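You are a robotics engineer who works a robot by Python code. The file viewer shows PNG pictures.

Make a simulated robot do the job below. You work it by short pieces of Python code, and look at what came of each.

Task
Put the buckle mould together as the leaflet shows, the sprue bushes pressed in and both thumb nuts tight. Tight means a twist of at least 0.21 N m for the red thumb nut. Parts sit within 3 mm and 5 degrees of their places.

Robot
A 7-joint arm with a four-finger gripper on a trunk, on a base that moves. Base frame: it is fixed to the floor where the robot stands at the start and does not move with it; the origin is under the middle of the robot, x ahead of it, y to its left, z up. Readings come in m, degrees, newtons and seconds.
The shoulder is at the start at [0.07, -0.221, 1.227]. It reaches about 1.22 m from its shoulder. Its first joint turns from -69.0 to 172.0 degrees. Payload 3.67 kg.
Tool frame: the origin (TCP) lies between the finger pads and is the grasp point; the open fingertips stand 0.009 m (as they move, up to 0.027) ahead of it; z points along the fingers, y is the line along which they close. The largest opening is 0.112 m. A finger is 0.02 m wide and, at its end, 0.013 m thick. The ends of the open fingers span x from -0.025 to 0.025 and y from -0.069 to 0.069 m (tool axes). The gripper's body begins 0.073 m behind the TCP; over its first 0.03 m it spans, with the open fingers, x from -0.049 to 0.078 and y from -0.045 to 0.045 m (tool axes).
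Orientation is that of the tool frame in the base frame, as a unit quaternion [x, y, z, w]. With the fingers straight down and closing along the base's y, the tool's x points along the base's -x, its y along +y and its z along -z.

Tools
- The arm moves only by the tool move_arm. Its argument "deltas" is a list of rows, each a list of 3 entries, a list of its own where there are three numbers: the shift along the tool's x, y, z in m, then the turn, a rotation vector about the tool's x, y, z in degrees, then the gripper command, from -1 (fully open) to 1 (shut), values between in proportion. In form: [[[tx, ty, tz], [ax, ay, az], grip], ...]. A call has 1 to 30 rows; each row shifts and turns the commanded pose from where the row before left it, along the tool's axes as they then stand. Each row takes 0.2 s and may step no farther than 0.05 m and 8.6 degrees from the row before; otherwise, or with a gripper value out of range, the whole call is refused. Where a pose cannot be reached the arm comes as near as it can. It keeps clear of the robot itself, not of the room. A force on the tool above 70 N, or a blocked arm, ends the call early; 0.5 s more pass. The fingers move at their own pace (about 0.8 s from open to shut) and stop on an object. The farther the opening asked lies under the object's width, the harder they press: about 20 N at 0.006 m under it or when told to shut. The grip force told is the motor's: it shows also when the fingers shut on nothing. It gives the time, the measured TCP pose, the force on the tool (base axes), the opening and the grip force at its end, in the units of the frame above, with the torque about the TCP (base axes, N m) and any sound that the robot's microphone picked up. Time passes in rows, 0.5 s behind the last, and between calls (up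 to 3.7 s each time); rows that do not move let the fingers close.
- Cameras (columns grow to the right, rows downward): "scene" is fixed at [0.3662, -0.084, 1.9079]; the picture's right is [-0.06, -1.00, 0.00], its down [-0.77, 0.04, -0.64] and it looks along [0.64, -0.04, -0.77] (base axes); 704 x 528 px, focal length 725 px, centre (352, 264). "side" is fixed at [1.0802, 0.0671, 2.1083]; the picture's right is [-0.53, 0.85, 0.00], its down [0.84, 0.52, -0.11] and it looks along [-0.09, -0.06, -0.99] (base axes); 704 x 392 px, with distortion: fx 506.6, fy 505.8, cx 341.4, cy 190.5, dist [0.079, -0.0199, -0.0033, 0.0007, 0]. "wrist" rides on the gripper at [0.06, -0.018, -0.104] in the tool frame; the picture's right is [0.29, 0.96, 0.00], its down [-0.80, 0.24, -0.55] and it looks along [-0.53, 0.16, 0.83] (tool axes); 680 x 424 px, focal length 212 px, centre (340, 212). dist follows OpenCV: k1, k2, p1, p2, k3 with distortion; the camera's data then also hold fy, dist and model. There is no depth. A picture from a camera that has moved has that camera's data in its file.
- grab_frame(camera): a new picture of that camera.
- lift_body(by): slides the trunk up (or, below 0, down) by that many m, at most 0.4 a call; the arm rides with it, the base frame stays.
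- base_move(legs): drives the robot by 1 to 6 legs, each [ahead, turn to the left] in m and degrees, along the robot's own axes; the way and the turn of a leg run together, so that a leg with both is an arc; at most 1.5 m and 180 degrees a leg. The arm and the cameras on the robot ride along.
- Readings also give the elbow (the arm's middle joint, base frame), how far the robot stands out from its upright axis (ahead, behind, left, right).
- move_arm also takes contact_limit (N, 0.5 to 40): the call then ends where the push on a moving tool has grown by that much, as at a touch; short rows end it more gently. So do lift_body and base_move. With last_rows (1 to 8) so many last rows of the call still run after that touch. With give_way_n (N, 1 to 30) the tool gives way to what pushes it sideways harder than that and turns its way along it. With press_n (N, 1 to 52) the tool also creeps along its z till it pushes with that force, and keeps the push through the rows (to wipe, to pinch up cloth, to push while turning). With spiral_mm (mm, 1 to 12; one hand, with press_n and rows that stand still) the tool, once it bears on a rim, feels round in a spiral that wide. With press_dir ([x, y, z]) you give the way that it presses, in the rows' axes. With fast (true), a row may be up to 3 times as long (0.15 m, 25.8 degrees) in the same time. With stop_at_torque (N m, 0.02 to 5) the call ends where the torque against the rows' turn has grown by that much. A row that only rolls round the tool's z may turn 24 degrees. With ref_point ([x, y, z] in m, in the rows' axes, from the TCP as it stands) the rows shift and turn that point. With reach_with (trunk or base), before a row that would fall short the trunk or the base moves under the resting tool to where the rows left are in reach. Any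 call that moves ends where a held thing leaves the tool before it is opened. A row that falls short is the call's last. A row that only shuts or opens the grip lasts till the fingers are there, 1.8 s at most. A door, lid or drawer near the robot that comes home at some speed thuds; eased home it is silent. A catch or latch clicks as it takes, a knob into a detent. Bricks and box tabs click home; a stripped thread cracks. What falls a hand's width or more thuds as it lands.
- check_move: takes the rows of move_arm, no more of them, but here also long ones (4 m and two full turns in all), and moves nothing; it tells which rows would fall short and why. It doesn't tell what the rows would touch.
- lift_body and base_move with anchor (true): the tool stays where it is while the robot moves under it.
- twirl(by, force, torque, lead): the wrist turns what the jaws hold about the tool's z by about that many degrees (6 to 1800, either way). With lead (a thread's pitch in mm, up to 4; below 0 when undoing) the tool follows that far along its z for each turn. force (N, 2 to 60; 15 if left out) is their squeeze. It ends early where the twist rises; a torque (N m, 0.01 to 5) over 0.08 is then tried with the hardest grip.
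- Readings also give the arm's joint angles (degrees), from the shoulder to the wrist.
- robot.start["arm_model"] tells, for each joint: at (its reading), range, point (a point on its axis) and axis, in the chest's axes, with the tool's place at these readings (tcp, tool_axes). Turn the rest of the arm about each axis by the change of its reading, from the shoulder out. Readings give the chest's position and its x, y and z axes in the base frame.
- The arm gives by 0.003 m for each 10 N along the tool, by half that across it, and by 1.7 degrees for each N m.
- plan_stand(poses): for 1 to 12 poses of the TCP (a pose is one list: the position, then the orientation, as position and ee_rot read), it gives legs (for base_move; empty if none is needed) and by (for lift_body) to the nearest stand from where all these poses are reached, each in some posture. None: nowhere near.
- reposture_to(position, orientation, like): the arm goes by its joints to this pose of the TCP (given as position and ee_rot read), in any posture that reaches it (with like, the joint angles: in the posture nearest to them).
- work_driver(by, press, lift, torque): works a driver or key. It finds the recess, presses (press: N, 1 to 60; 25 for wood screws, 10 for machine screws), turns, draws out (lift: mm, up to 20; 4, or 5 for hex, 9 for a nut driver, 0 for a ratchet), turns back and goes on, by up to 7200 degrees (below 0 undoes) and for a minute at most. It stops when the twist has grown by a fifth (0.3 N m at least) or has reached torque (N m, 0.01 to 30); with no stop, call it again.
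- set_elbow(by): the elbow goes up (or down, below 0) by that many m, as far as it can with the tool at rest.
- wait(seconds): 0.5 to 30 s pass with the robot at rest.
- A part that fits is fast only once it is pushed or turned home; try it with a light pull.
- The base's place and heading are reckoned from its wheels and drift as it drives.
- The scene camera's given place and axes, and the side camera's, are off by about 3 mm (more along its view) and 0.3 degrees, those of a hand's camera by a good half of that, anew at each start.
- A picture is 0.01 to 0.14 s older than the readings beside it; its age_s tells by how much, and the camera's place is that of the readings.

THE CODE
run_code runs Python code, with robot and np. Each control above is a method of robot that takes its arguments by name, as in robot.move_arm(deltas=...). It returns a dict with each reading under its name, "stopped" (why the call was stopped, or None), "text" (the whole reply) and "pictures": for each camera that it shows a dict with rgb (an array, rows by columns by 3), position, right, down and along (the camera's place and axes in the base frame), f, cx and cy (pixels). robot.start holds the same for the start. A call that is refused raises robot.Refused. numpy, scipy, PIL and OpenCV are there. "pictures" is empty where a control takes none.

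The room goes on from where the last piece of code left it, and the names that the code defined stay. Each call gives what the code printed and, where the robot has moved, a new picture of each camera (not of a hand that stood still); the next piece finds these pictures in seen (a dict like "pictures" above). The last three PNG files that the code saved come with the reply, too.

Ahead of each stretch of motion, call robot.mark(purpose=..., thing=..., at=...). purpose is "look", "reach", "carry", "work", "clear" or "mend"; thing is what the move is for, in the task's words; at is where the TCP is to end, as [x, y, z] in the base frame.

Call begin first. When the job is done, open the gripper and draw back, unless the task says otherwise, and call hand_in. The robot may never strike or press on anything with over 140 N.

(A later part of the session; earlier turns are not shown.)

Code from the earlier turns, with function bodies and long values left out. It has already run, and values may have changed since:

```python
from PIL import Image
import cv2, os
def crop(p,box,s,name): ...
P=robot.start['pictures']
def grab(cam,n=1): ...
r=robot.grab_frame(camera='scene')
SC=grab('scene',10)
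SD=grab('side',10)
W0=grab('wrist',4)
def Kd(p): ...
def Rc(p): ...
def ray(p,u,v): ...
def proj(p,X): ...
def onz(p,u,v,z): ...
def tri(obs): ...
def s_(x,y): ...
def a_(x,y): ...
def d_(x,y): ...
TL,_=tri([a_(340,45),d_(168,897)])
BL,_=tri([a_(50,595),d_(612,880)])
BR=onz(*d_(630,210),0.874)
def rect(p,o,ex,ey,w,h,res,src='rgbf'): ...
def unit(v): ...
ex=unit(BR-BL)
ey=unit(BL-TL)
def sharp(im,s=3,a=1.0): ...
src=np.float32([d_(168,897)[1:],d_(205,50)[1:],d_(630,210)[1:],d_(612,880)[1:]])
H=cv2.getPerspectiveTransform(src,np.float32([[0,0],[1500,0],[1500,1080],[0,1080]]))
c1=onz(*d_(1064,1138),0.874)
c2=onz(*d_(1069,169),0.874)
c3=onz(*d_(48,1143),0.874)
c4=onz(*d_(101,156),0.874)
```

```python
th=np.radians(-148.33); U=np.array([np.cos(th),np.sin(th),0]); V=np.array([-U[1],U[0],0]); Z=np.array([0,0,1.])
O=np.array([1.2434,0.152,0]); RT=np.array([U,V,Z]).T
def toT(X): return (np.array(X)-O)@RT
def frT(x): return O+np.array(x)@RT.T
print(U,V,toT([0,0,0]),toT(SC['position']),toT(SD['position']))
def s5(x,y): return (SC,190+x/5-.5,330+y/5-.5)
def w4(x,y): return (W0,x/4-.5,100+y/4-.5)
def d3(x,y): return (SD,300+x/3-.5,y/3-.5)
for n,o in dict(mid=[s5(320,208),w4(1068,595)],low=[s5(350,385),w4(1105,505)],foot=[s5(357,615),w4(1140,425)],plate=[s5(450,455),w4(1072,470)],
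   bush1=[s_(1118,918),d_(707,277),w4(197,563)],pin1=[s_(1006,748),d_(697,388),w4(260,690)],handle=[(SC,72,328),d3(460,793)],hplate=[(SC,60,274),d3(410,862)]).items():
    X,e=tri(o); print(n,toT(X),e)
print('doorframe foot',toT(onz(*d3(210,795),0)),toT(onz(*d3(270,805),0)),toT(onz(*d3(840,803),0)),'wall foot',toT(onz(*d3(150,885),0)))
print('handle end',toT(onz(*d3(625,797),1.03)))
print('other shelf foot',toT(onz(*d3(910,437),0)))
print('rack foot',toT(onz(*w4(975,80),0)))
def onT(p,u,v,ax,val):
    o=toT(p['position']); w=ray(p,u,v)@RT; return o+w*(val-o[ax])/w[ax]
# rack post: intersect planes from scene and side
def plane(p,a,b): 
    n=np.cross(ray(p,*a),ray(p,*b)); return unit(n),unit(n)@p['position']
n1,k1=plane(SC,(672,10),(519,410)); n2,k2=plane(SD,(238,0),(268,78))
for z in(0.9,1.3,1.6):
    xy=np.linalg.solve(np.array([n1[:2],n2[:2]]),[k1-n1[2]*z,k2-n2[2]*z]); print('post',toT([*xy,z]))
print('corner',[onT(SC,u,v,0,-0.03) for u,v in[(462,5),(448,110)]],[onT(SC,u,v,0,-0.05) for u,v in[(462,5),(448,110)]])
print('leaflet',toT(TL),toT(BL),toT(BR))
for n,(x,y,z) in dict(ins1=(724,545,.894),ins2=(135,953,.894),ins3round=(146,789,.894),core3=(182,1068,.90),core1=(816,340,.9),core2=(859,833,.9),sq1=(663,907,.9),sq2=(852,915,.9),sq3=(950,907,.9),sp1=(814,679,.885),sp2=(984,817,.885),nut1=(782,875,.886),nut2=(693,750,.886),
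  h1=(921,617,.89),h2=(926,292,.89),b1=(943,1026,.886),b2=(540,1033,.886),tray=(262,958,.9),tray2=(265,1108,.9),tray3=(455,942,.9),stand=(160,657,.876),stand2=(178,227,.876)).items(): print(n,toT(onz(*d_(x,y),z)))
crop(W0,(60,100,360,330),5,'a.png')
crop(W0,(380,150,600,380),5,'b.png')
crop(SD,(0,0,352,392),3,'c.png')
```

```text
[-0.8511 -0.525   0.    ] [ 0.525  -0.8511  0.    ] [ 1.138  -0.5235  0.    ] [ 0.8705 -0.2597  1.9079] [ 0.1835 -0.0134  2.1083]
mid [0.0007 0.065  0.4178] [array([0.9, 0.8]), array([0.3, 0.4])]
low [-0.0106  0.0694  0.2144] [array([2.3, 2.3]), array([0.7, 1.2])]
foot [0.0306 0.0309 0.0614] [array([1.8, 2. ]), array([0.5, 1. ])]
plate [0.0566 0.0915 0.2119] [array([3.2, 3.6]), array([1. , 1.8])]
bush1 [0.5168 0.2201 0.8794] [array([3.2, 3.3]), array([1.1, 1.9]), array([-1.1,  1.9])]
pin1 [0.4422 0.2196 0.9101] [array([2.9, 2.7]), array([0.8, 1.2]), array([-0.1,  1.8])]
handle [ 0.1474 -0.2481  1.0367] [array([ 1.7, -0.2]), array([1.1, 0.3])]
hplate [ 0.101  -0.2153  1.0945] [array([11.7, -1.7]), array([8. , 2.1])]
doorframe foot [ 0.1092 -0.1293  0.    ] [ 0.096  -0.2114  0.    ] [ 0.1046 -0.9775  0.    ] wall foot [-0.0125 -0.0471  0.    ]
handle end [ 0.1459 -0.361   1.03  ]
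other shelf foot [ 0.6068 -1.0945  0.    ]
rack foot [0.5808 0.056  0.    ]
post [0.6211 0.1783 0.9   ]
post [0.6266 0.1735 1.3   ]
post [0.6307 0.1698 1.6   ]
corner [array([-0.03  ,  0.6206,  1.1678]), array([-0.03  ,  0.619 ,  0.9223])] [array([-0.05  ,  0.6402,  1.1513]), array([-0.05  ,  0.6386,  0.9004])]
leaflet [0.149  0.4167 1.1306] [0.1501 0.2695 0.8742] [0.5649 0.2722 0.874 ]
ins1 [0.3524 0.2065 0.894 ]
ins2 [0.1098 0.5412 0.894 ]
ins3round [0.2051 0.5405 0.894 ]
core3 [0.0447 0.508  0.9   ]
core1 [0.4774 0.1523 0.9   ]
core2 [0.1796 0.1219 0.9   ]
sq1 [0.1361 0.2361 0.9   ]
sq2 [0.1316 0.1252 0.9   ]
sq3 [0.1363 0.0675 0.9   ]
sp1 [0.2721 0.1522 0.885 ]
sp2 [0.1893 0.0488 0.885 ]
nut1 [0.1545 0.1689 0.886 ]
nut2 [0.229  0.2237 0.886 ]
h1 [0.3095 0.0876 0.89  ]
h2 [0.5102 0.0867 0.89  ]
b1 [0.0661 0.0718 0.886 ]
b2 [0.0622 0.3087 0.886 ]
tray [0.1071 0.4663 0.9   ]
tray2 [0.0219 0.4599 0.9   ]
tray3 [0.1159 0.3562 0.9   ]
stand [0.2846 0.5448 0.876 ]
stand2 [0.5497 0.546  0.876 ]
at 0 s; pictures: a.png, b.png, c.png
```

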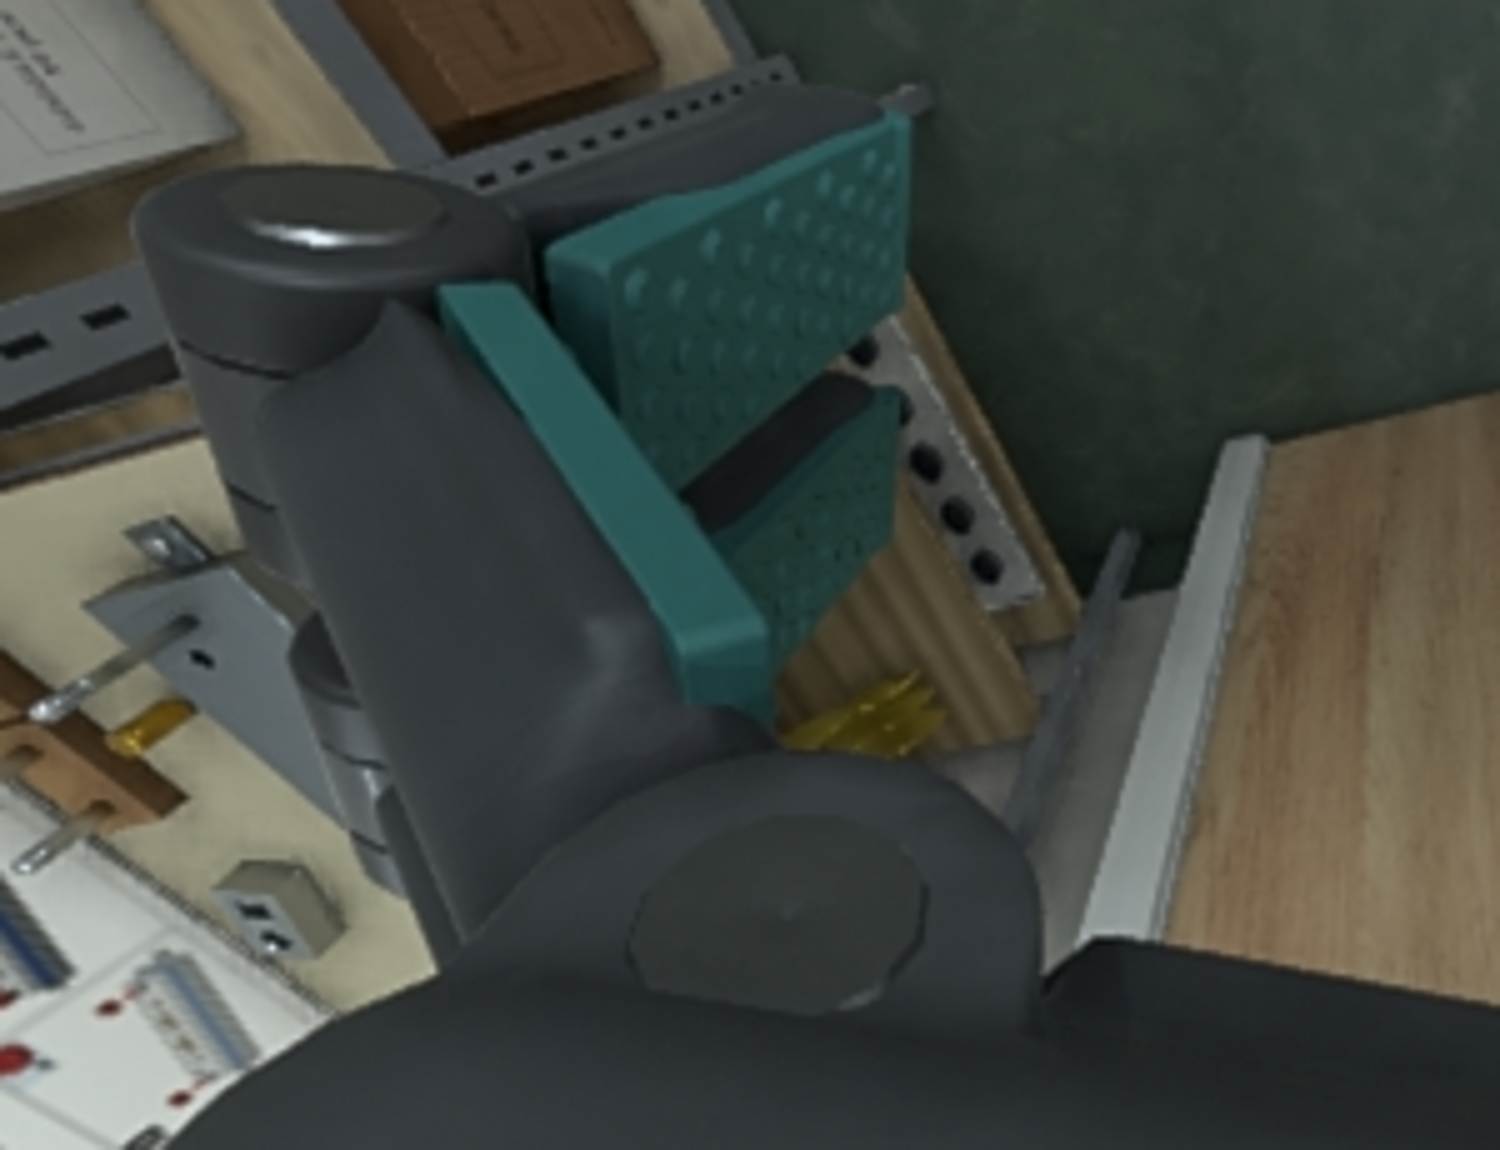

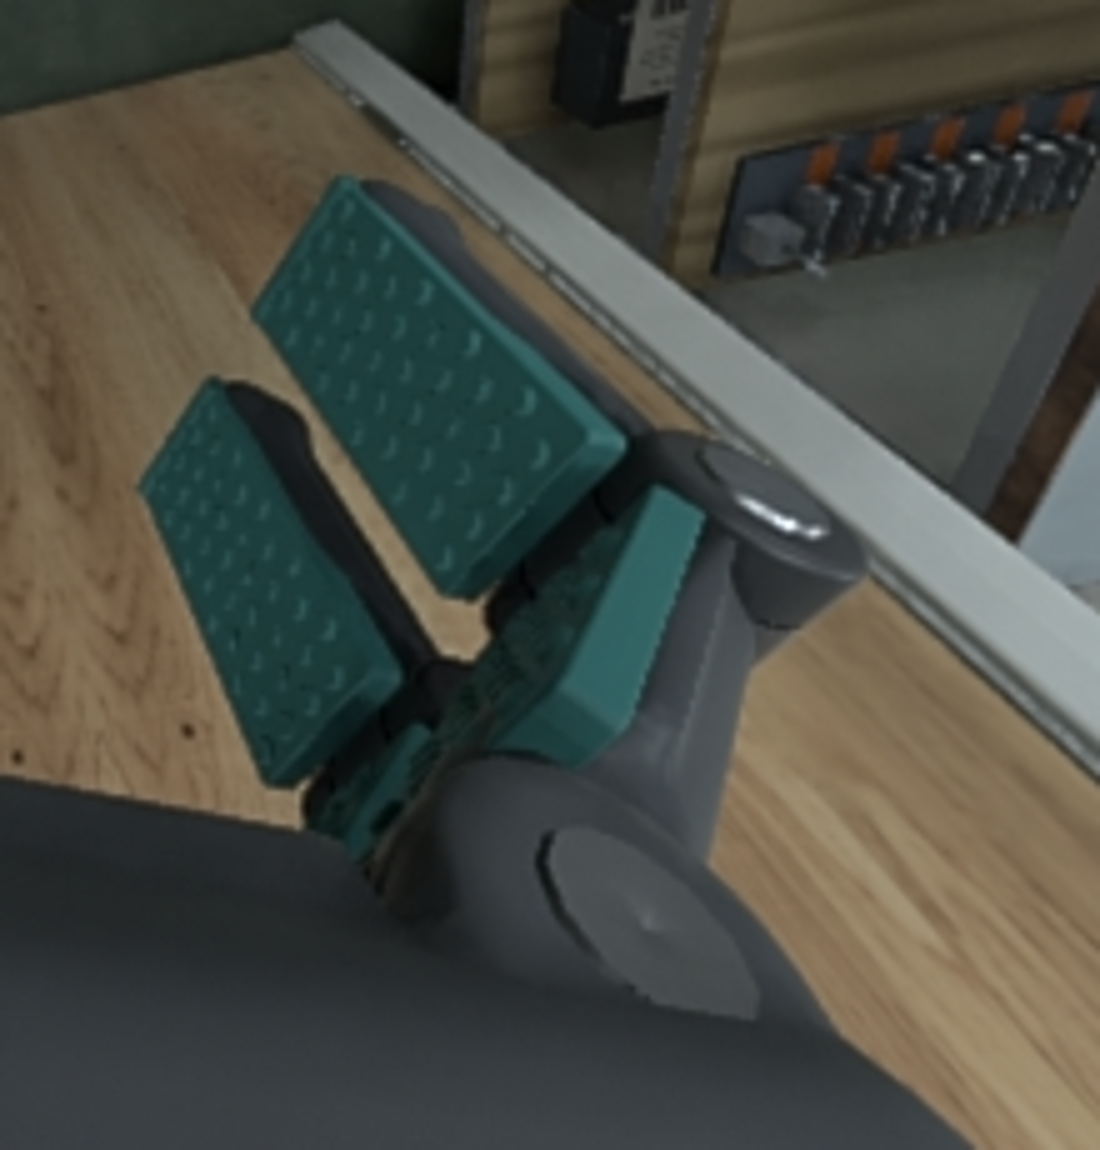

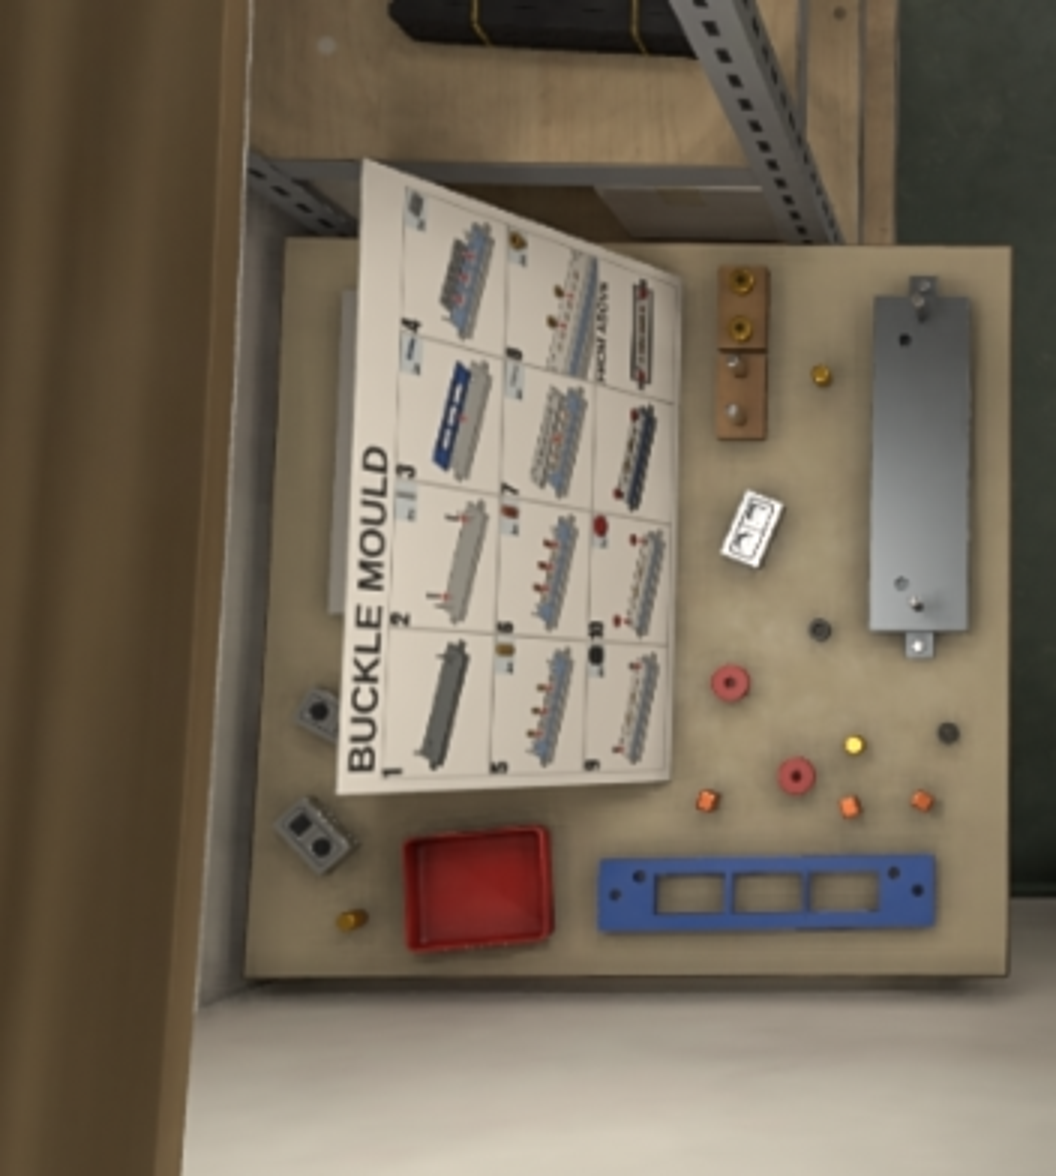

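```python
for uv in [(594,353),(551,385),(572,331)]: print(toT(onz(SC,*uv,0.874)),toT(onz(SC,*uv,0.885)))
def w5(x,y): return (W0,60+x/5-.5,100+y/5-.5)
for xy in [(985,567),(956,516),(926,463),(862,350),(1040,590),(985,608),(895,320)]: print(xy,toT(onz(*w5(*xy),0.21)))
def cropb(p,box,s,name,g=1.0):
    im=np.clip(p.get('rgbf',p['rgb']).astype(float)*g,0,255).astype(np.uint8)
    im=Image.fromarray(im).crop(box); im.resize((int(im.width*s),int(im.height*s)),Image.LANCZOS).save(name)
cropb(SC,(520,260,680,430),7,'a.png',1.9)
cropb(SD,(70,40,190,330),5,'b.png',1.2)
cropb(SC,(330,90,480,240),7,'c.png',1.5)
```

```text
[0.5615 0.4514 0.874 ] [0.5648 0.4438 0.885 ]
[0.5643 0.3484 0.874 ] [0.5675 0.3419 0.885 ]
[0.5088 0.4536 0.874 ] [0.5126 0.4461 0.885 ]
(985, 567) [0.113  0.1418 0.21  ]
(956, 516) [0.1853 0.1409 0.21  ]
(926, 463) [0.2558 0.1399 0.21  ]
(862, 350) [0.3923 0.1379 0.21  ]
(1040, 590) [0.066  0.0938 0.21  ]
(985, 608) [0.0587 0.1697 0.21  ]
(895, 320) [0.4125 0.0883 0.21  ]
at 0 s; pictures: a.png, b.png, c.png
```

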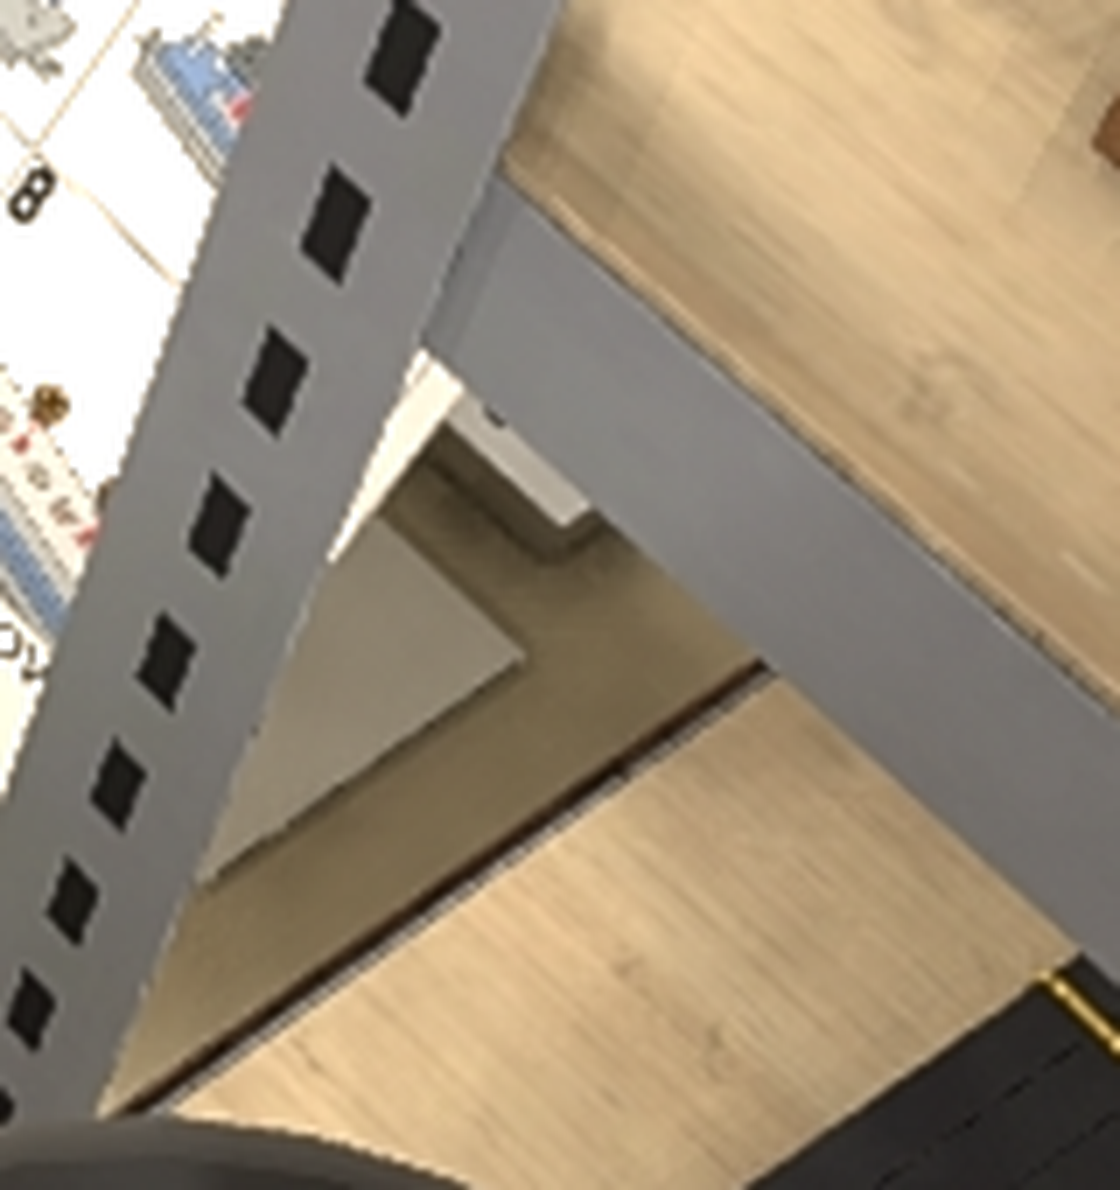

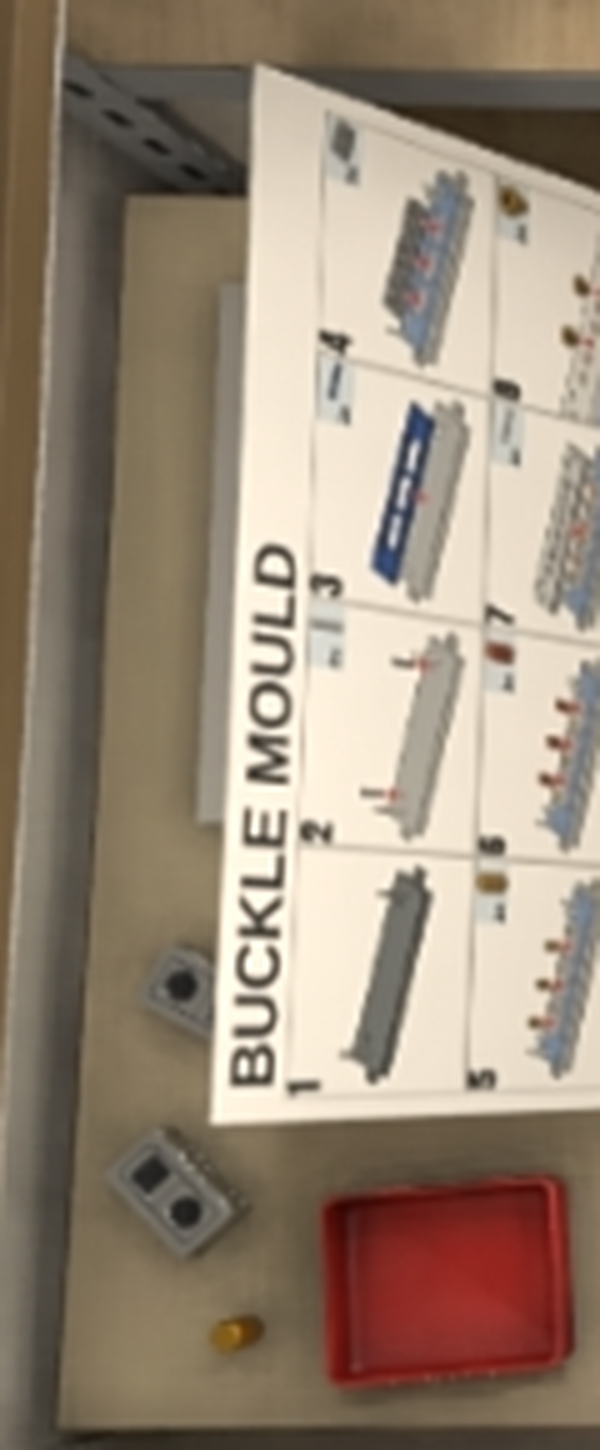

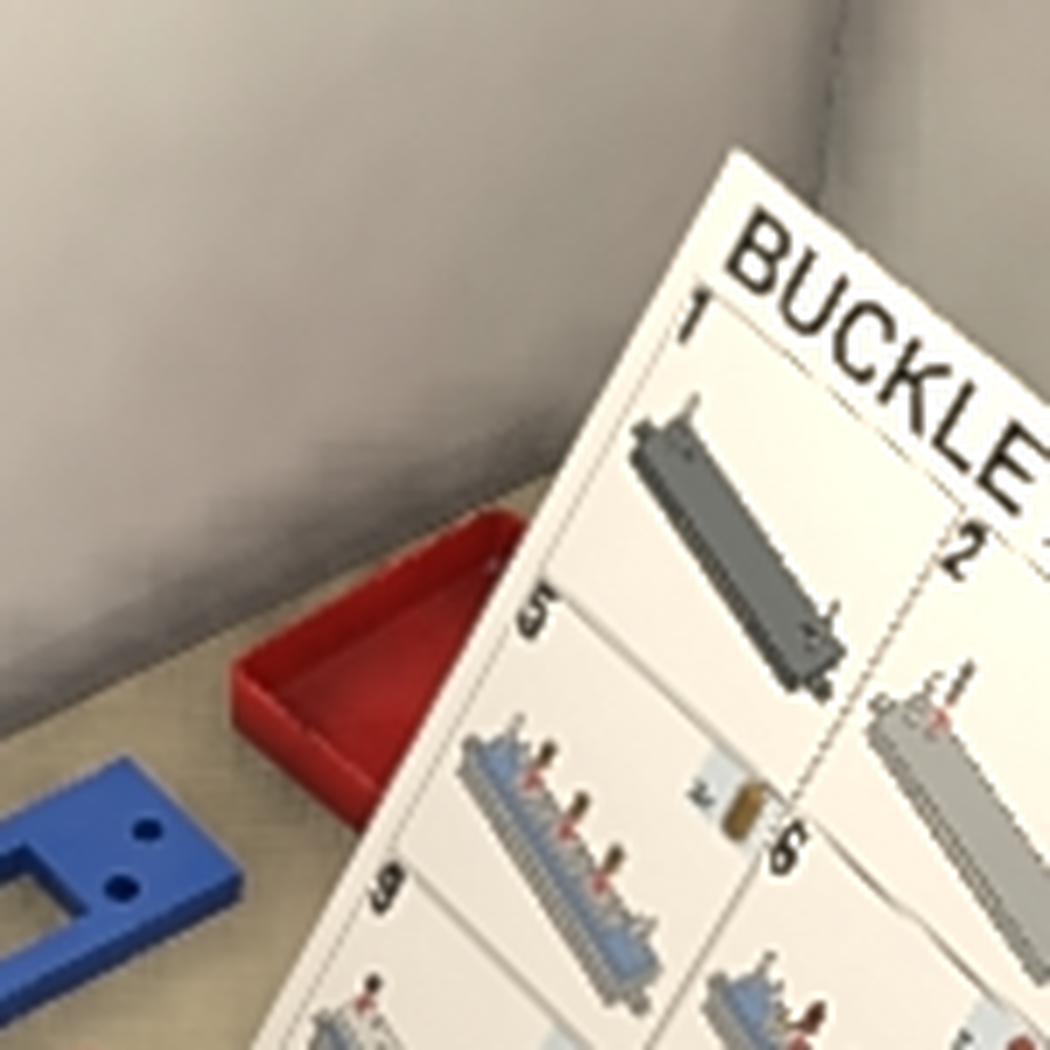

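```python
from scipy.spatial.transform import Rotation as Ro
from scipy.optimize import least_squares
AM=robot.start['arm_model']; q0=np.array(AM['at']); QR=np.array(AM['range']); PT=np.array(AM['point']); AX=np.array([unit(a) for a in AM['axis']])
TA=Ro.from_matrix(np.array(AM['tool_axes']).T).as_matrix(); TCP0=np.array(AM['tcp'])
def rod(a,t):
    K=np.array([[0,-a[2],a[1]],[a[2],0,-a[0]],[-a[1],a[0],0]]); return np.eye(3)+np.sin(t)*K+(1-np.cos(t))*K@K
def fk(q):
    R=np.eye(3); t=np.zeros(3); pts=[];axs=[]
    for i in range(7):
        pts.append(R@PT[i]+t); axs.append(R@AX[i])
        Ri=rod(AX[i],np.radians(q[i]-q0[i])); t=t+R@(PT[i]-Ri@PT[i]); R=R@Ri
    return R@TCP0+t,R@TA,np.array(pts),np.array(axs)
p,R,pts,axs=fk(np.zeros(7)); print(p,R,pts,axs,sep='\n')
r=robot.check_move(deltas=[[[-0.1,-0.3,0],[0,0,0],-1]]); print(r)
# lower bound of wall shelf
for z in (1.25,1.3,1.4,1.5,1.6,1.7,1.8):
    a=onT(SD,82,5,2,z); b=onT(SD,61,388,2,z); a2=onT(SD,74,5,2,z)
    print(z,a,b,a2[1],proj(SC,frT([0.55,a[1],z])),proj(SC,frT([0.1,a[1],z])))
print([onT(SD,200/3,1008/3,2,z) for z in (0.874,0.9,0.95,1.0,1.1)])
```

```text
[ 0.07   -0.2215 -1.2214]
[[-1.     -0.0001  0.0002]
 [-0.0001  1.     -0.0003]
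 [-0.0002 -0.0003 -1.    ]]
[[ 0.0698 -0.1361  0.0001]
 [ 0.0698 -0.2214  0.0001]
 [ 0.0698 -0.2213 -0.1559]
 [ 0.0333 -0.2213 -0.5199]
 [ 0.0699 -0.2214 -0.6735]
 [ 0.0699 -0.2215 -0.9999]
 [ 0.07   -0.2215 -1.0549]]
[[ 0.     -1.      0.0001]
 [-1.     -0.     -0.0002]
 [ 0.0001 -0.0002 -1.    ]
 [-0.      1.     -0.0002]
 [ 0.0001 -0.0002 -1.    ]
 [-0.     -1.      0.0003]
 [ 0.0002 -0.0003 -1.    ]]
{'stopped': None, 'text': 'every row is in reach', 'every row is in reach': '', 'pictures': {}}
1.25 [0.598  0.4356 1.25  ] [-0.0414  0.4325  1.25  ] 0.4489506469929727 [[654.2458 193.3895]] [[432.5554  30.2523]]
1.3 [0.5738 0.4094 1.3   ] [-0.0283  0.4065  1.3   ] 0.42201497803089477 [[653.0811 172.7948]] [[422.0762   6.9638]]
1.4 [0.5255 0.3571 1.4   ] [-0.0021  0.3546  1.4   ] 0.36814364010673895 [[650.323  124.0249]] [[398.1506 -46.2075]]
1.5 [0.4773 0.3048 1.5   ] [0.0241 0.3026 1.5   ] 0.31427230218258295 [[646.7935  61.6142]] [[ 369.2376 -110.4623]]
1.6 [0.429  0.2525 1.6   ] [0.0503 0.2507 1.6   ] 0.260400964258427 [[642.1163 -21.0908]] [[ 333.5966 -189.6694]]
1.7 [0.3807 0.2002 1.7   ] [0.0765 0.1987 1.7   ] 0.2065296263342711 [[ 635.6228 -135.9107]] [[ 288.5698 -289.735 ]]
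1.8 [0.3324 0.1479 1.8   ] [0.1027 0.1467 1.8   ] 0.15265828841011517 [[ 626.0005 -306.0578]] [[ 229.8874 -420.148 ]]
[array([-0.0245,  0.6244,  0.874 ]), array([-0.0201,  0.611 ,  0.9   ]), array([-0.0117,  0.5851,  0.95  ]), array([-0.0033,  0.5593,  1.    ]), array([0.0136, 0.5076, 1.1   ])]
at 0 s; pictures: scene, wrist, side
```

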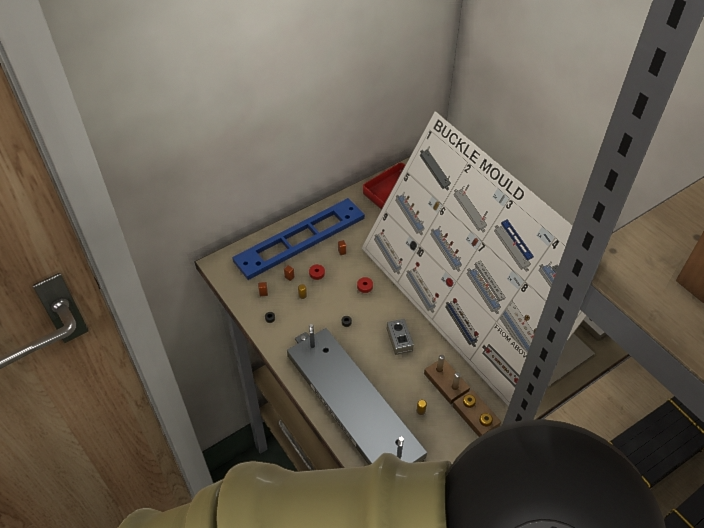

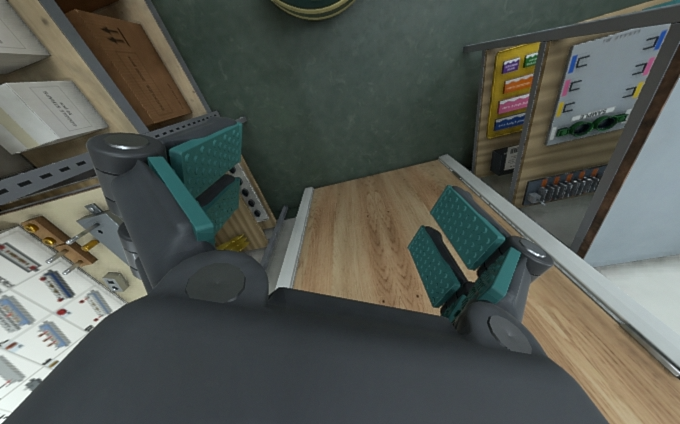

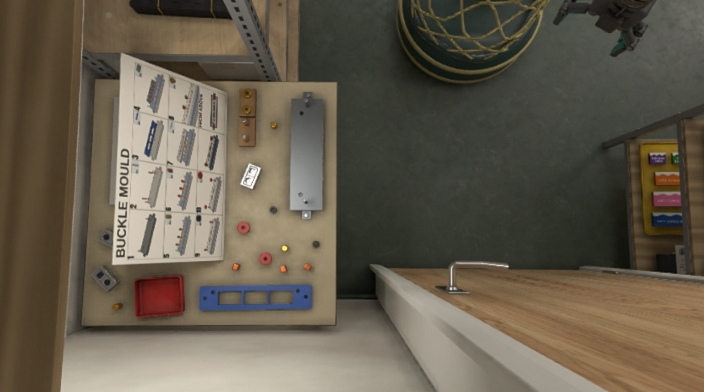

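```python
st=robot.start
Rt0=Ro.from_quat(st['ee_rot']).as_matrix(); pt0=np.array(st['position'])
camP=Rt0.T@(W0['position']-pt0); camR=Rc(W0)@Rt0; print(camP,camR)
def toolray(u,v): return camR.T@unit([(u-340)/212.4,(v-212)/212.4,1])
def ontool(u,v,ax,val): w=toolray(u,v); return camP+w*(val-camP[ax])/w[ax]
for xy in [(338,180),(252,315),(215,380),(138,487),(590,440),(450,592),(388,678),(268,780)]: print(ontool(380+xy[0]/5-.5,150+xy[1]/5-.5,1,0.056))
for xy in [(908,120),(905,305),(897,395),(893,540),(615,265)]: print(ontool(60+xy[0]/5-.5,100+xy[1]/5-.5,1,-0.056))
print(toT(onz(*d3(293,50),0.1)),toT(onz(*d3(728,50),0.1)),toT(onz(*d3(490,250),0.1)))
def RtoolT(yaw,tilt=(0,0)):
    # table-frame tool rotation: yaw = direction of tool x in table frame (deg from U); tilt: rotvec deg about U,V
    c,s=np.cos(np.radians(yaw)),np.sin(np.radians(yaw)); x=np.array([c,s,0]); z=np.array([0,0,-1.]); 
    return Ro.from_rotvec(np.radians([tilt[0],tilt[1],0])).as_matrix()@np.array([x,np.cross(z,x),z]).T
SH=np.array([0.0698,-0.2214,0]); L1=np.hypot(.52,.0365); L2=np.hypot(.48,.0365); LW=0.2215
def ik_sw(p,R,sw):
    # chest frame; analytic; sw: swivel deg, 0=elbow up, + = elbow to the right of shoulder->wrist line
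    w=p-R[:,2]*LW; d=w-SH; D=np.linalg.norm(d)
    if D>L1+L2-1e-3 or D<0.2: return None
    n=d/D; a=(L1**2-L2**2+D*D)/(2*D); h=np.sqrt(max(L1**2-a*a,0))
    up=unit(Z-n*n[2]); rt=np.cross(n,up); e=np.cos(np.radians(sw))*up+np.sin(np.radians(sw))*rt
    E=SH+a*n+h*e
    ang=np.arccos((L1**2+L2**2-D*D)/(2*L1*L2)); q4=np.pi-ang+np.arctan(.0365/.52)+np.arctan(.0365/.48)
    # upper-arm frame: zero pose has elbow at (-.0365,0,-.52), axis4=+y?? wrist bends to +x
    E0=np.array([-.0365,0,-.52]); W0_=E0+rod(np.array([0,-1.,0]),q4)@np.array([.0365,0,-.48])
    return E,w,q4
print([np.round(fk([0,0,0,q,0,0,0])[2][5],3) for q in (0,90,144)],[np.linalg.norm(fk([0,0,0,q,0,0,0])[2][5]-SH) for q in (0,10,90,144)])
```

```text
[ 0.0595 -0.0174 -0.1037] [[ 0.2863  0.9581 -0.0004]
 [-0.797   0.2379 -0.5551]
 [-0.5318  0.1592  0.8318]]
[0.025  0.056  0.0042]
[0.006  0.056  0.0041]
[-0.0037  0.056   0.0032]
[-0.0243  0.056   0.0047]
[ 0.0256  0.056  -0.0412]
[ 0.0079  0.056  -0.0413]
[-0.0023  0.056  -0.0426]
[-0.0217  0.056  -0.0407]
[ 0.0262 -0.056   0.0027]
[ 0.007  -0.056   0.0038]
[-0.0031 -0.056   0.0025]
[-0.0229 -0.056   0.003 ]
[ 0.027 -0.056 -0.042]
[ 1.1239 -0.2386  0.1   ] [ 1.1175 -0.8236  0.1   ] [ 0.8446 -0.5024  0.1   ]
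[array([ 0.07 , -0.221, -1.   ]), array([-0.447, -0.221, -0.556]), array([-0.278, -0.221, -0.153])] [np.float64(0.9998945281769768), np.float64(1.0024654932109636), np.float64(0.75923446304387), np.float64(0.38038475847415854)]
at 0 s; pictures: none, as the robot has not moved
```

```python
E0=np.array([-.0365,0,-.52]); F0=np.array([.0365,0,-.48]); DD=np.diag([-1.,1,-1]); YY=np.array([0,1.,0])
def frame(n,e):
    n=unit(n); e=unit(e-n*(e@n)); return np.array([n,e,np.cross(n,e)]).T
def ik_sw(p,R,sw):
    w=p-R[:,2]*LW; d=w-SH; D=np.linalg.norm(d)
    if D>L1+L2-2e-3 or D<0.3: return []
    n=d/D; up=unit(Z-n*n[2]); rt=np.cross(n,up); e=np.cos(np.radians(sw))*up+np.sin(np.radians(sw))*rt
    q4=np.pi-np.arccos((L1**2+L2**2-D*D)/(2*L1*L2))+np.arctan(.0365/.52)+np.arctan(.0365/.48)
    R4=rod(YY,q4); w3=E0+R4@F0
    R03=frame(n,e)@frame(w3,E0).T
    a=Ro.from_matrix(R03).as_euler('YXZ',degrees=True); b=Ro.from_matrix((R03@R4).T@R@DD).as_euler('ZYZ',degrees=True)
    wr=lambda x:(x+180)%360-180
    out=[]
    for aa in (-a,np.array([wr(-a[0]+180),180+a[1],wr(-a[2]+180)])):
        for bb in (-b,np.array([wr(-b[0]+180),b[1],wr(-b[2]+180)])):
            q=np.array([*aa,np.degrees(q4),*bb]); q[1]=wr(q[1])
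            if (q>=QR[:,0]).all() and (q<=QR[:,1]).all(): out.append(q)
    return out
def swivel(q):
    p,R,pts,_=fk(q); n=unit(pts[5]-SH); up=unit(Z-n*n[2]); rt=np.cross(n,up); e=pts[3]-SH; return np.degrees(np.arctan2(e@rt,e@up))
print(swivel(q0),ik_sw(TCP0,TA,swivel(q0)))
def boxd(X,lo,hi): 
    return np.linalg.norm(np.maximum(np.maximum(np.array(lo)-X,X-np.array(hi)),0),axis=-1)
LB=np.array([0.149,0.27,0.874]); Lu=unit([0,0.147,0.2565])
def leafd(X):
    d=X-LB; a=np.clip(d[...,0],0,0.416); b=np.clip(d@Lu,0,0.297); return np.linalg.norm(d-a[...,None]*np.array([1,0,0])-b[...,None]*Lu,axis=-1)
def envd(X):
    return dict(lw=X[...,0]+0.022,rw=0.615-X[...,1],door=boxd(X,[-1,-1.1,0],[0.11,-0.125,2.2]),handle=boxd(X,[0,-0.37,1.0],[0.16,-0.23,1.08]),rack=boxd(X,[0.607,0.15,0],[1.6,0.7,2.2]),
       leaf=leafd(X),shelf=boxd(X,[-1,0.15,1.57],[2,0.7,2.2]),table=boxd(X,[0,0,0.8],[0.6,0.6,0.874]))
def chestT(stand):
    u,v,h,z=stand; return np.array([u,v,z]),Ro.from_euler('z',h,degrees=True).as_matrix()
def armclear(q,stand):
    c,Rch=chestT(stand); p,R,pts,_=fk(q); S,E,W=[Rch@x+c for x in (SH,pts[3],pts[5])]
    t=np.linspace(0,1,12)[:,None]
    X=np.vstack([S+(E-S)*t,E+(W-E)*t]); rad=np.r_[np.full(12,0.065),np.linspace(0.062,0.045,12)]
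    d=envd(X); m={k:(v-rad).min() for k,v in d.items()}; k=min(m,key=m.get); return m[k],k,E
def solve(pT,RTt,stand,sws=range(-60,121,10)):
    c,Rch=chestT(stand); res=[]
    for sw in sws:
        for q in ik_sw(Rch.T@(np.array(pT)-c),Rch.T@RTt,sw):
            res.append((sw,q,*armclear(q,stand),np.minimum(q-QR[:,0],QR[:,1]-q)[:6].min()))
    return res
tasks=dict(mL=(0.29,0.07,0.93),mR=(0.53,0.07,0.93),dow=(0.5,0.22,0.93),blue=(0.064,0.19,0.9),core3=(0.045,0.508,0.91),ins3=(0.205,0.53,0.91),top=(0.417,0.515,0.9))
for stand in [(0.5,-0.36,90,1.23),(0.5,-0.36,90,1.39),(0.5,-0.36,110,1.39),(0.5,-0.4,130,1.39),(0.5,-0.4,150,1.39),(0.5,-0.4,150,1.3),(0.55,-0.4,180,1.39),(0.5,-0.45,180,1.3)]:
    print(stand)
    for n,pT in tasks.items():
        rs=[r for r in solve(pT,RtoolT(0),stand) if r[1][5]>0 and r[-1]>4]
        print('  ',n,' '.join('%d:%d%s'%(r[0],r[2]*1000,r[3][:2]) for r in rs))
```

```text
52.175792808941196 [array([127.0788,   0.6791,  74.7062, 109.0359, -56.867 , -67.1106,  96.292 ]), array([127.0788,   0.6791,  74.7062, 109.0359, 123.133 ,  67.1106, -83.708 ])]
(0.5, -0.36, 90, 1.23)
   mL 30:-8sh 40:-58ra 50:-65ra 60:-65ra 70:-65ra 80:-65ra 90:-65ra 100:-65ra 110:-65ra
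   mR 20:9ra 30:-18ra 40:-41ra 50:-58ra 60:-65ra 70:-65ra 80:-65ra 90:-59ra 100:-43ra 110:-21ra
   dow 10:-28ra 20:-54ra 30:-57ra
   blue 
   core3 
   ins3 50:-10le 60:-13le 70:-18le 80:-25le 90:-32le 100:-38le 110:-41le 120:-42le
   top 20:-65ra 30:-65ra 40:-65ra 50:-65ra 60:-65ra 70:-65ra 80:-65ra 90:-65ra 100:-65ra 110:-65ra 120:-65ra
(0.5, -0.36, 90, 1.39)
   mL 40:-32sh 50:-65ra 60:-65ra 70:-65ra 80:-65ra 90:-65ra 100:-65ra 110:-65ra 120:-38ra
   mR 10:-65sh 20:-65ra 30:-65ra 40:-65ra 50:-65ra 60:-65ra 70:-65ra 80:-65ra 90:-43ra
   dow 10:-65sh 110:-54ra 120:-51ra
   blue 
   core3 
   ins3 
   top 20:-65ra 30:-65ra 40:-65ra 50:-65ra 60:-65ra 70:-65ra 80:-65ra 90:-65ra 100:-65ra 110:-65ra 120:-65ra
(0.5, -0.36, 110, 1.39)
   mL 20:-65sh 30:-65sh 40:-38sh 50:-45ra 60:-65ra 70:-65ra 80:-65ra 90:-65ra 100:-65ra 110:-65ra 120:-65ra
   mR 
   dow -10:-65sh 0:-65sh 10:-65sh 20:-65ra 30:-65ra 40:-65ra 50:-65ra 60:-65ra 70:-65ra 120:-52ra
   blue 40:35sh 50:40lw 60:26ra 70:6ra 80:-9ra 90:-19ra 100:-21ra
   core3 
   ins3 20:23ra 30:1ra 40:-18ra 50:-36ra 60:-51ra 70:-62ra 80:-63ra 90:-65ra 100:-65ra 110:-65ra 120:-63ra
   top -30:19le -20:4sh 20:-65ra 30:-65ra 40:-65ra 50:-65ra 60:-65ra 70:-65ra 80:-65ra 90:-65ra 100:-65ra 110:-65ra 120:-65ra
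(0.5, -0.4, 130, 1.39)
   mL -10:57sh 0:-3sh 10:-59sh 20:-65sh 30:-65sh 40:-38sh 50:-18ra 60:-55ra 70:-65ra 80:-65ra 90:-65ra 100:-65ra 110:-65ra 120:-65ra
   mR 
   dow -40:-20sh -30:-65sh -20:-65sh -10:-65sh 0:-65sh 10:-65sh 20:-65ra 30:-65ra 40:-65ra 50:-65ra 60:-65ra
   blue 10:-37sh 30:-15sh 40:16sh 50:40lw 60:40lw 70:22ra 80:7ra 90:-5ra 100:-15ra 110:-15ra
   core3 -60:21lw -50:21lw -40:21lw -30:21lw -20:21lw 20:21lw 30:21lw 40:19le 50:15le 60:9le 70:4le 80:-1le 90:-8le 100:-15le 110:-24le 120:-31le
   ins3 -60:7le -50:14le -40:21le -30:26le -20:31le 20:38sh 30:20ra 40:-1ra 50:-20ra 60:-38ra 70:-53ra 80:-64ra 90:-65ra 100:-65ra 110:-65ra 120:-61ra
   top -60:2le -50:10le -40:18le -30:9sh -20:-12sh -10:-25sh 10:-25sh 20:-55ra 30:-65ra 40:-65ra 50:-65ra 60:-65ra 70:-65ra 80:-65ra 90:-65ra 100:-65ra 110:-65ra
(0.5, -0.4, 150, 1.39)
   mL -30:7do -20:61sh -10:-1sh 0:-61sh 10:-65sh 20:-65sh 30:-64sh 40:-27sh 50:17ra 60:-24ra 70:-65ra 80:-65ra 90:-65ra 100:-65ra
   mR 
   dow -60:62ra -50:12sh -40:-34sh -30:-65sh -20:-65sh -10:-65sh 0:-65sh 10:-65sh 20:-65ra 20:-65ra 30:-65ra 30:-65ra 40:-65ra 50:-65ra 90:-55ra 100:-52ra 110:-51ra
   blue -30:1do -20:40lw -10:21sh 20:-61sh 30:-35sh 40:-1sh 50:40sh 60:40lw 70:40lw 80:33ra 90:17ra 100:8ra 110:0ra 120:0ra
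   core3 -60:21lw -50:21lw -40:21lw -30:21lw -20:21lw 20:21lw 30:21lw 40:21lw 50:21lw 60:21lw 70:19le 80:11le 90:0le 100:-15le 110:-30le 120:-43le
   ins3 -60:13le -50:21le -40:28le -30:17sh -20:-2sh 20:-2sh 30:17sh 40:22ra 50:0ra 60:-26ra 70:-52ra 80:-65ra 90:-65ra 100:-65ra
   top -60:8le -50:17le -40:21sh -30:-9sh -20:-32sh -10:-46sh 10:-46sh 20:-32sh 30:-65ra 40:-65ra 50:-65ra 60:-65ra 70:-65ra 80:-65ra 90:-65ra 100:-65ra
(0.5, -0.4, 150, 1.3)
   mL 
   mR 
   dow -60:62ra -50:27sh -40:-28sh -30:-65sh -20:-65sh -10:-65sh 0:-65sh 10:-65sh 10:-65sh 20:-65ra 20:-65ra 30:-65ra 100:-54ra 100:-54ra 110:-52ra 110:-52ra 120:-51ra 120:-51ra
   blue -30:-16do -20:40do -10:40lw 10:-59sh 20:-46sh 30:-19sh 40:17sh 50:40lw 60:40lw 70:40lw 80:26ra 90:14ra 100:7ra 110:5ra 120:8ra
   core3 -60:21lw -50:21lw -40:21lw -30:21lw -20:21lw 20:21lw 30:21lw 40:21lw 50:21lw 60:21le 70:13le 80:2le 90:-14le 100:-34le 110:-49le 120:-47le
   ins3 -60:6le -50:15le -40:23le -30:30le -20:17sh 20:17sh 30:38ra 40:11ra 50:-13ra 60:-44ra 70:-65ra 80:-65ra 90:-65ra 100:-65ra
   top -60:3le -50:11le -40:19le -30:10sh -20:-14sh -10:-29sh 10:-29sh 20:-37ra 30:-65ra 40:-65ra 50:-65ra 70:-65ra 80:-65ra 90:-65ra 100:-65ra 110:-65ra
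(0.55, -0.4, 180, 1.39)
   mL 
   mR 
   dow -60:62ra -50:12sh -40:-34sh -40:-34sh -30:-65sh -30:-65sh -20:-65sh -20:-65sh -10:-65sh 0:-65sh 10:-65sh 20:-65ra 30:-65ra 110:-48ra 120:-37ra
   blue -60:-83lw -50:-75lw -40:-59lw -30:-34lw -20:-2lw -10:-1sh 10:-65sh 20:-65sh 30:-44sh 40:-8sh 50:34sh 60:40lw 70:40lw 80:40lw 90:30ra 100:12ra 110:2ra
   core3 -60:-6lw -50:9lw -40:21lw -30:21lw -20:15sh 20:15sh 30:21lw 40:21lw 50:21lw 60:21lw
   ins3 -60:16le -50:24le -40:32le -30:6sh -20:-14sh -20:-14sh 20:-14sh 20:-14sh 30:6sh 40:34sh 50:16ra 60:-16ra 70:-42ra 80:-61ra 90:-65ra 90:-65ra 100:-65ra 100:-65ra 110:-65ra 110:-65ra 120:-51ra 120:-51ra
   top -60:12le -50:20le -40:19sh -30:-11sh -30:-11sh -20:-34sh -20:-34sh -10:-48sh -10:-48sh 10:-48sh 20:-34sh 30:-61ra 40:-65ra 50:-65ra 60:-65ra 70:-65ra 80:-65ra 90:-65ra 100:-65ra 100:-65ra 110:-65ra 110:-65ra 120:-65ra
(0.5, -0.45, 180, 1.3)
   mL 
   mR 
   dow -60:62ra -50:23sh -50:23sh -40:-27sh -40:-27sh -30:-65sh -30:-65sh -20:-65sh -20:-65sh -10:-65sh 10:-65sh 20:-58ra 30:-55ra 120:-28ra
   blue -60:-123lw -50:-104lw -40:-76lw -30:-41lw -20:1lw -10:31sh 10:-58sh 20:-59sh 30:-30sh 50:40lw 60:40lw 70:40lw 80:29ra 90:10ra 90:10ra 100:0ra 110:0ra
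   core3 -60:-33lw -50:-13lw -40:12lw -30:21lw -20:21lw -20:21lw 20:21lw 30:21lw 40:21lw 60:15le 70:6le 80:-4le 80:-4le 90:-20le 100:-37le 110:-49le
   ins3 -60:8le -50:16le -40:23le -30:29le -30:29le -20:22sh -20:22sh 20:22sh 30:39rw 40:37le 50:25ra 60:-5ra 70:-29ra 80:-44ra 90:-52ra 100:-51ra 100:-50ra 110:-43le 110:-43le 120:-41le 120:-41le
   top -60:4le -50:11le -40:17le -40:17le -30:23le -30:23le -20:4sh -20:4sh 20:4sh 30:-41ra 40:-65ra 50:-65ra 60:-65ra 70:-65ra 80:-65ra 90:-65ra 100:-65ra 110:-63ra 110:-63ra 120:-60ra 120:-60ra
at 0 s; pictures: none, as the robot has not moved
```

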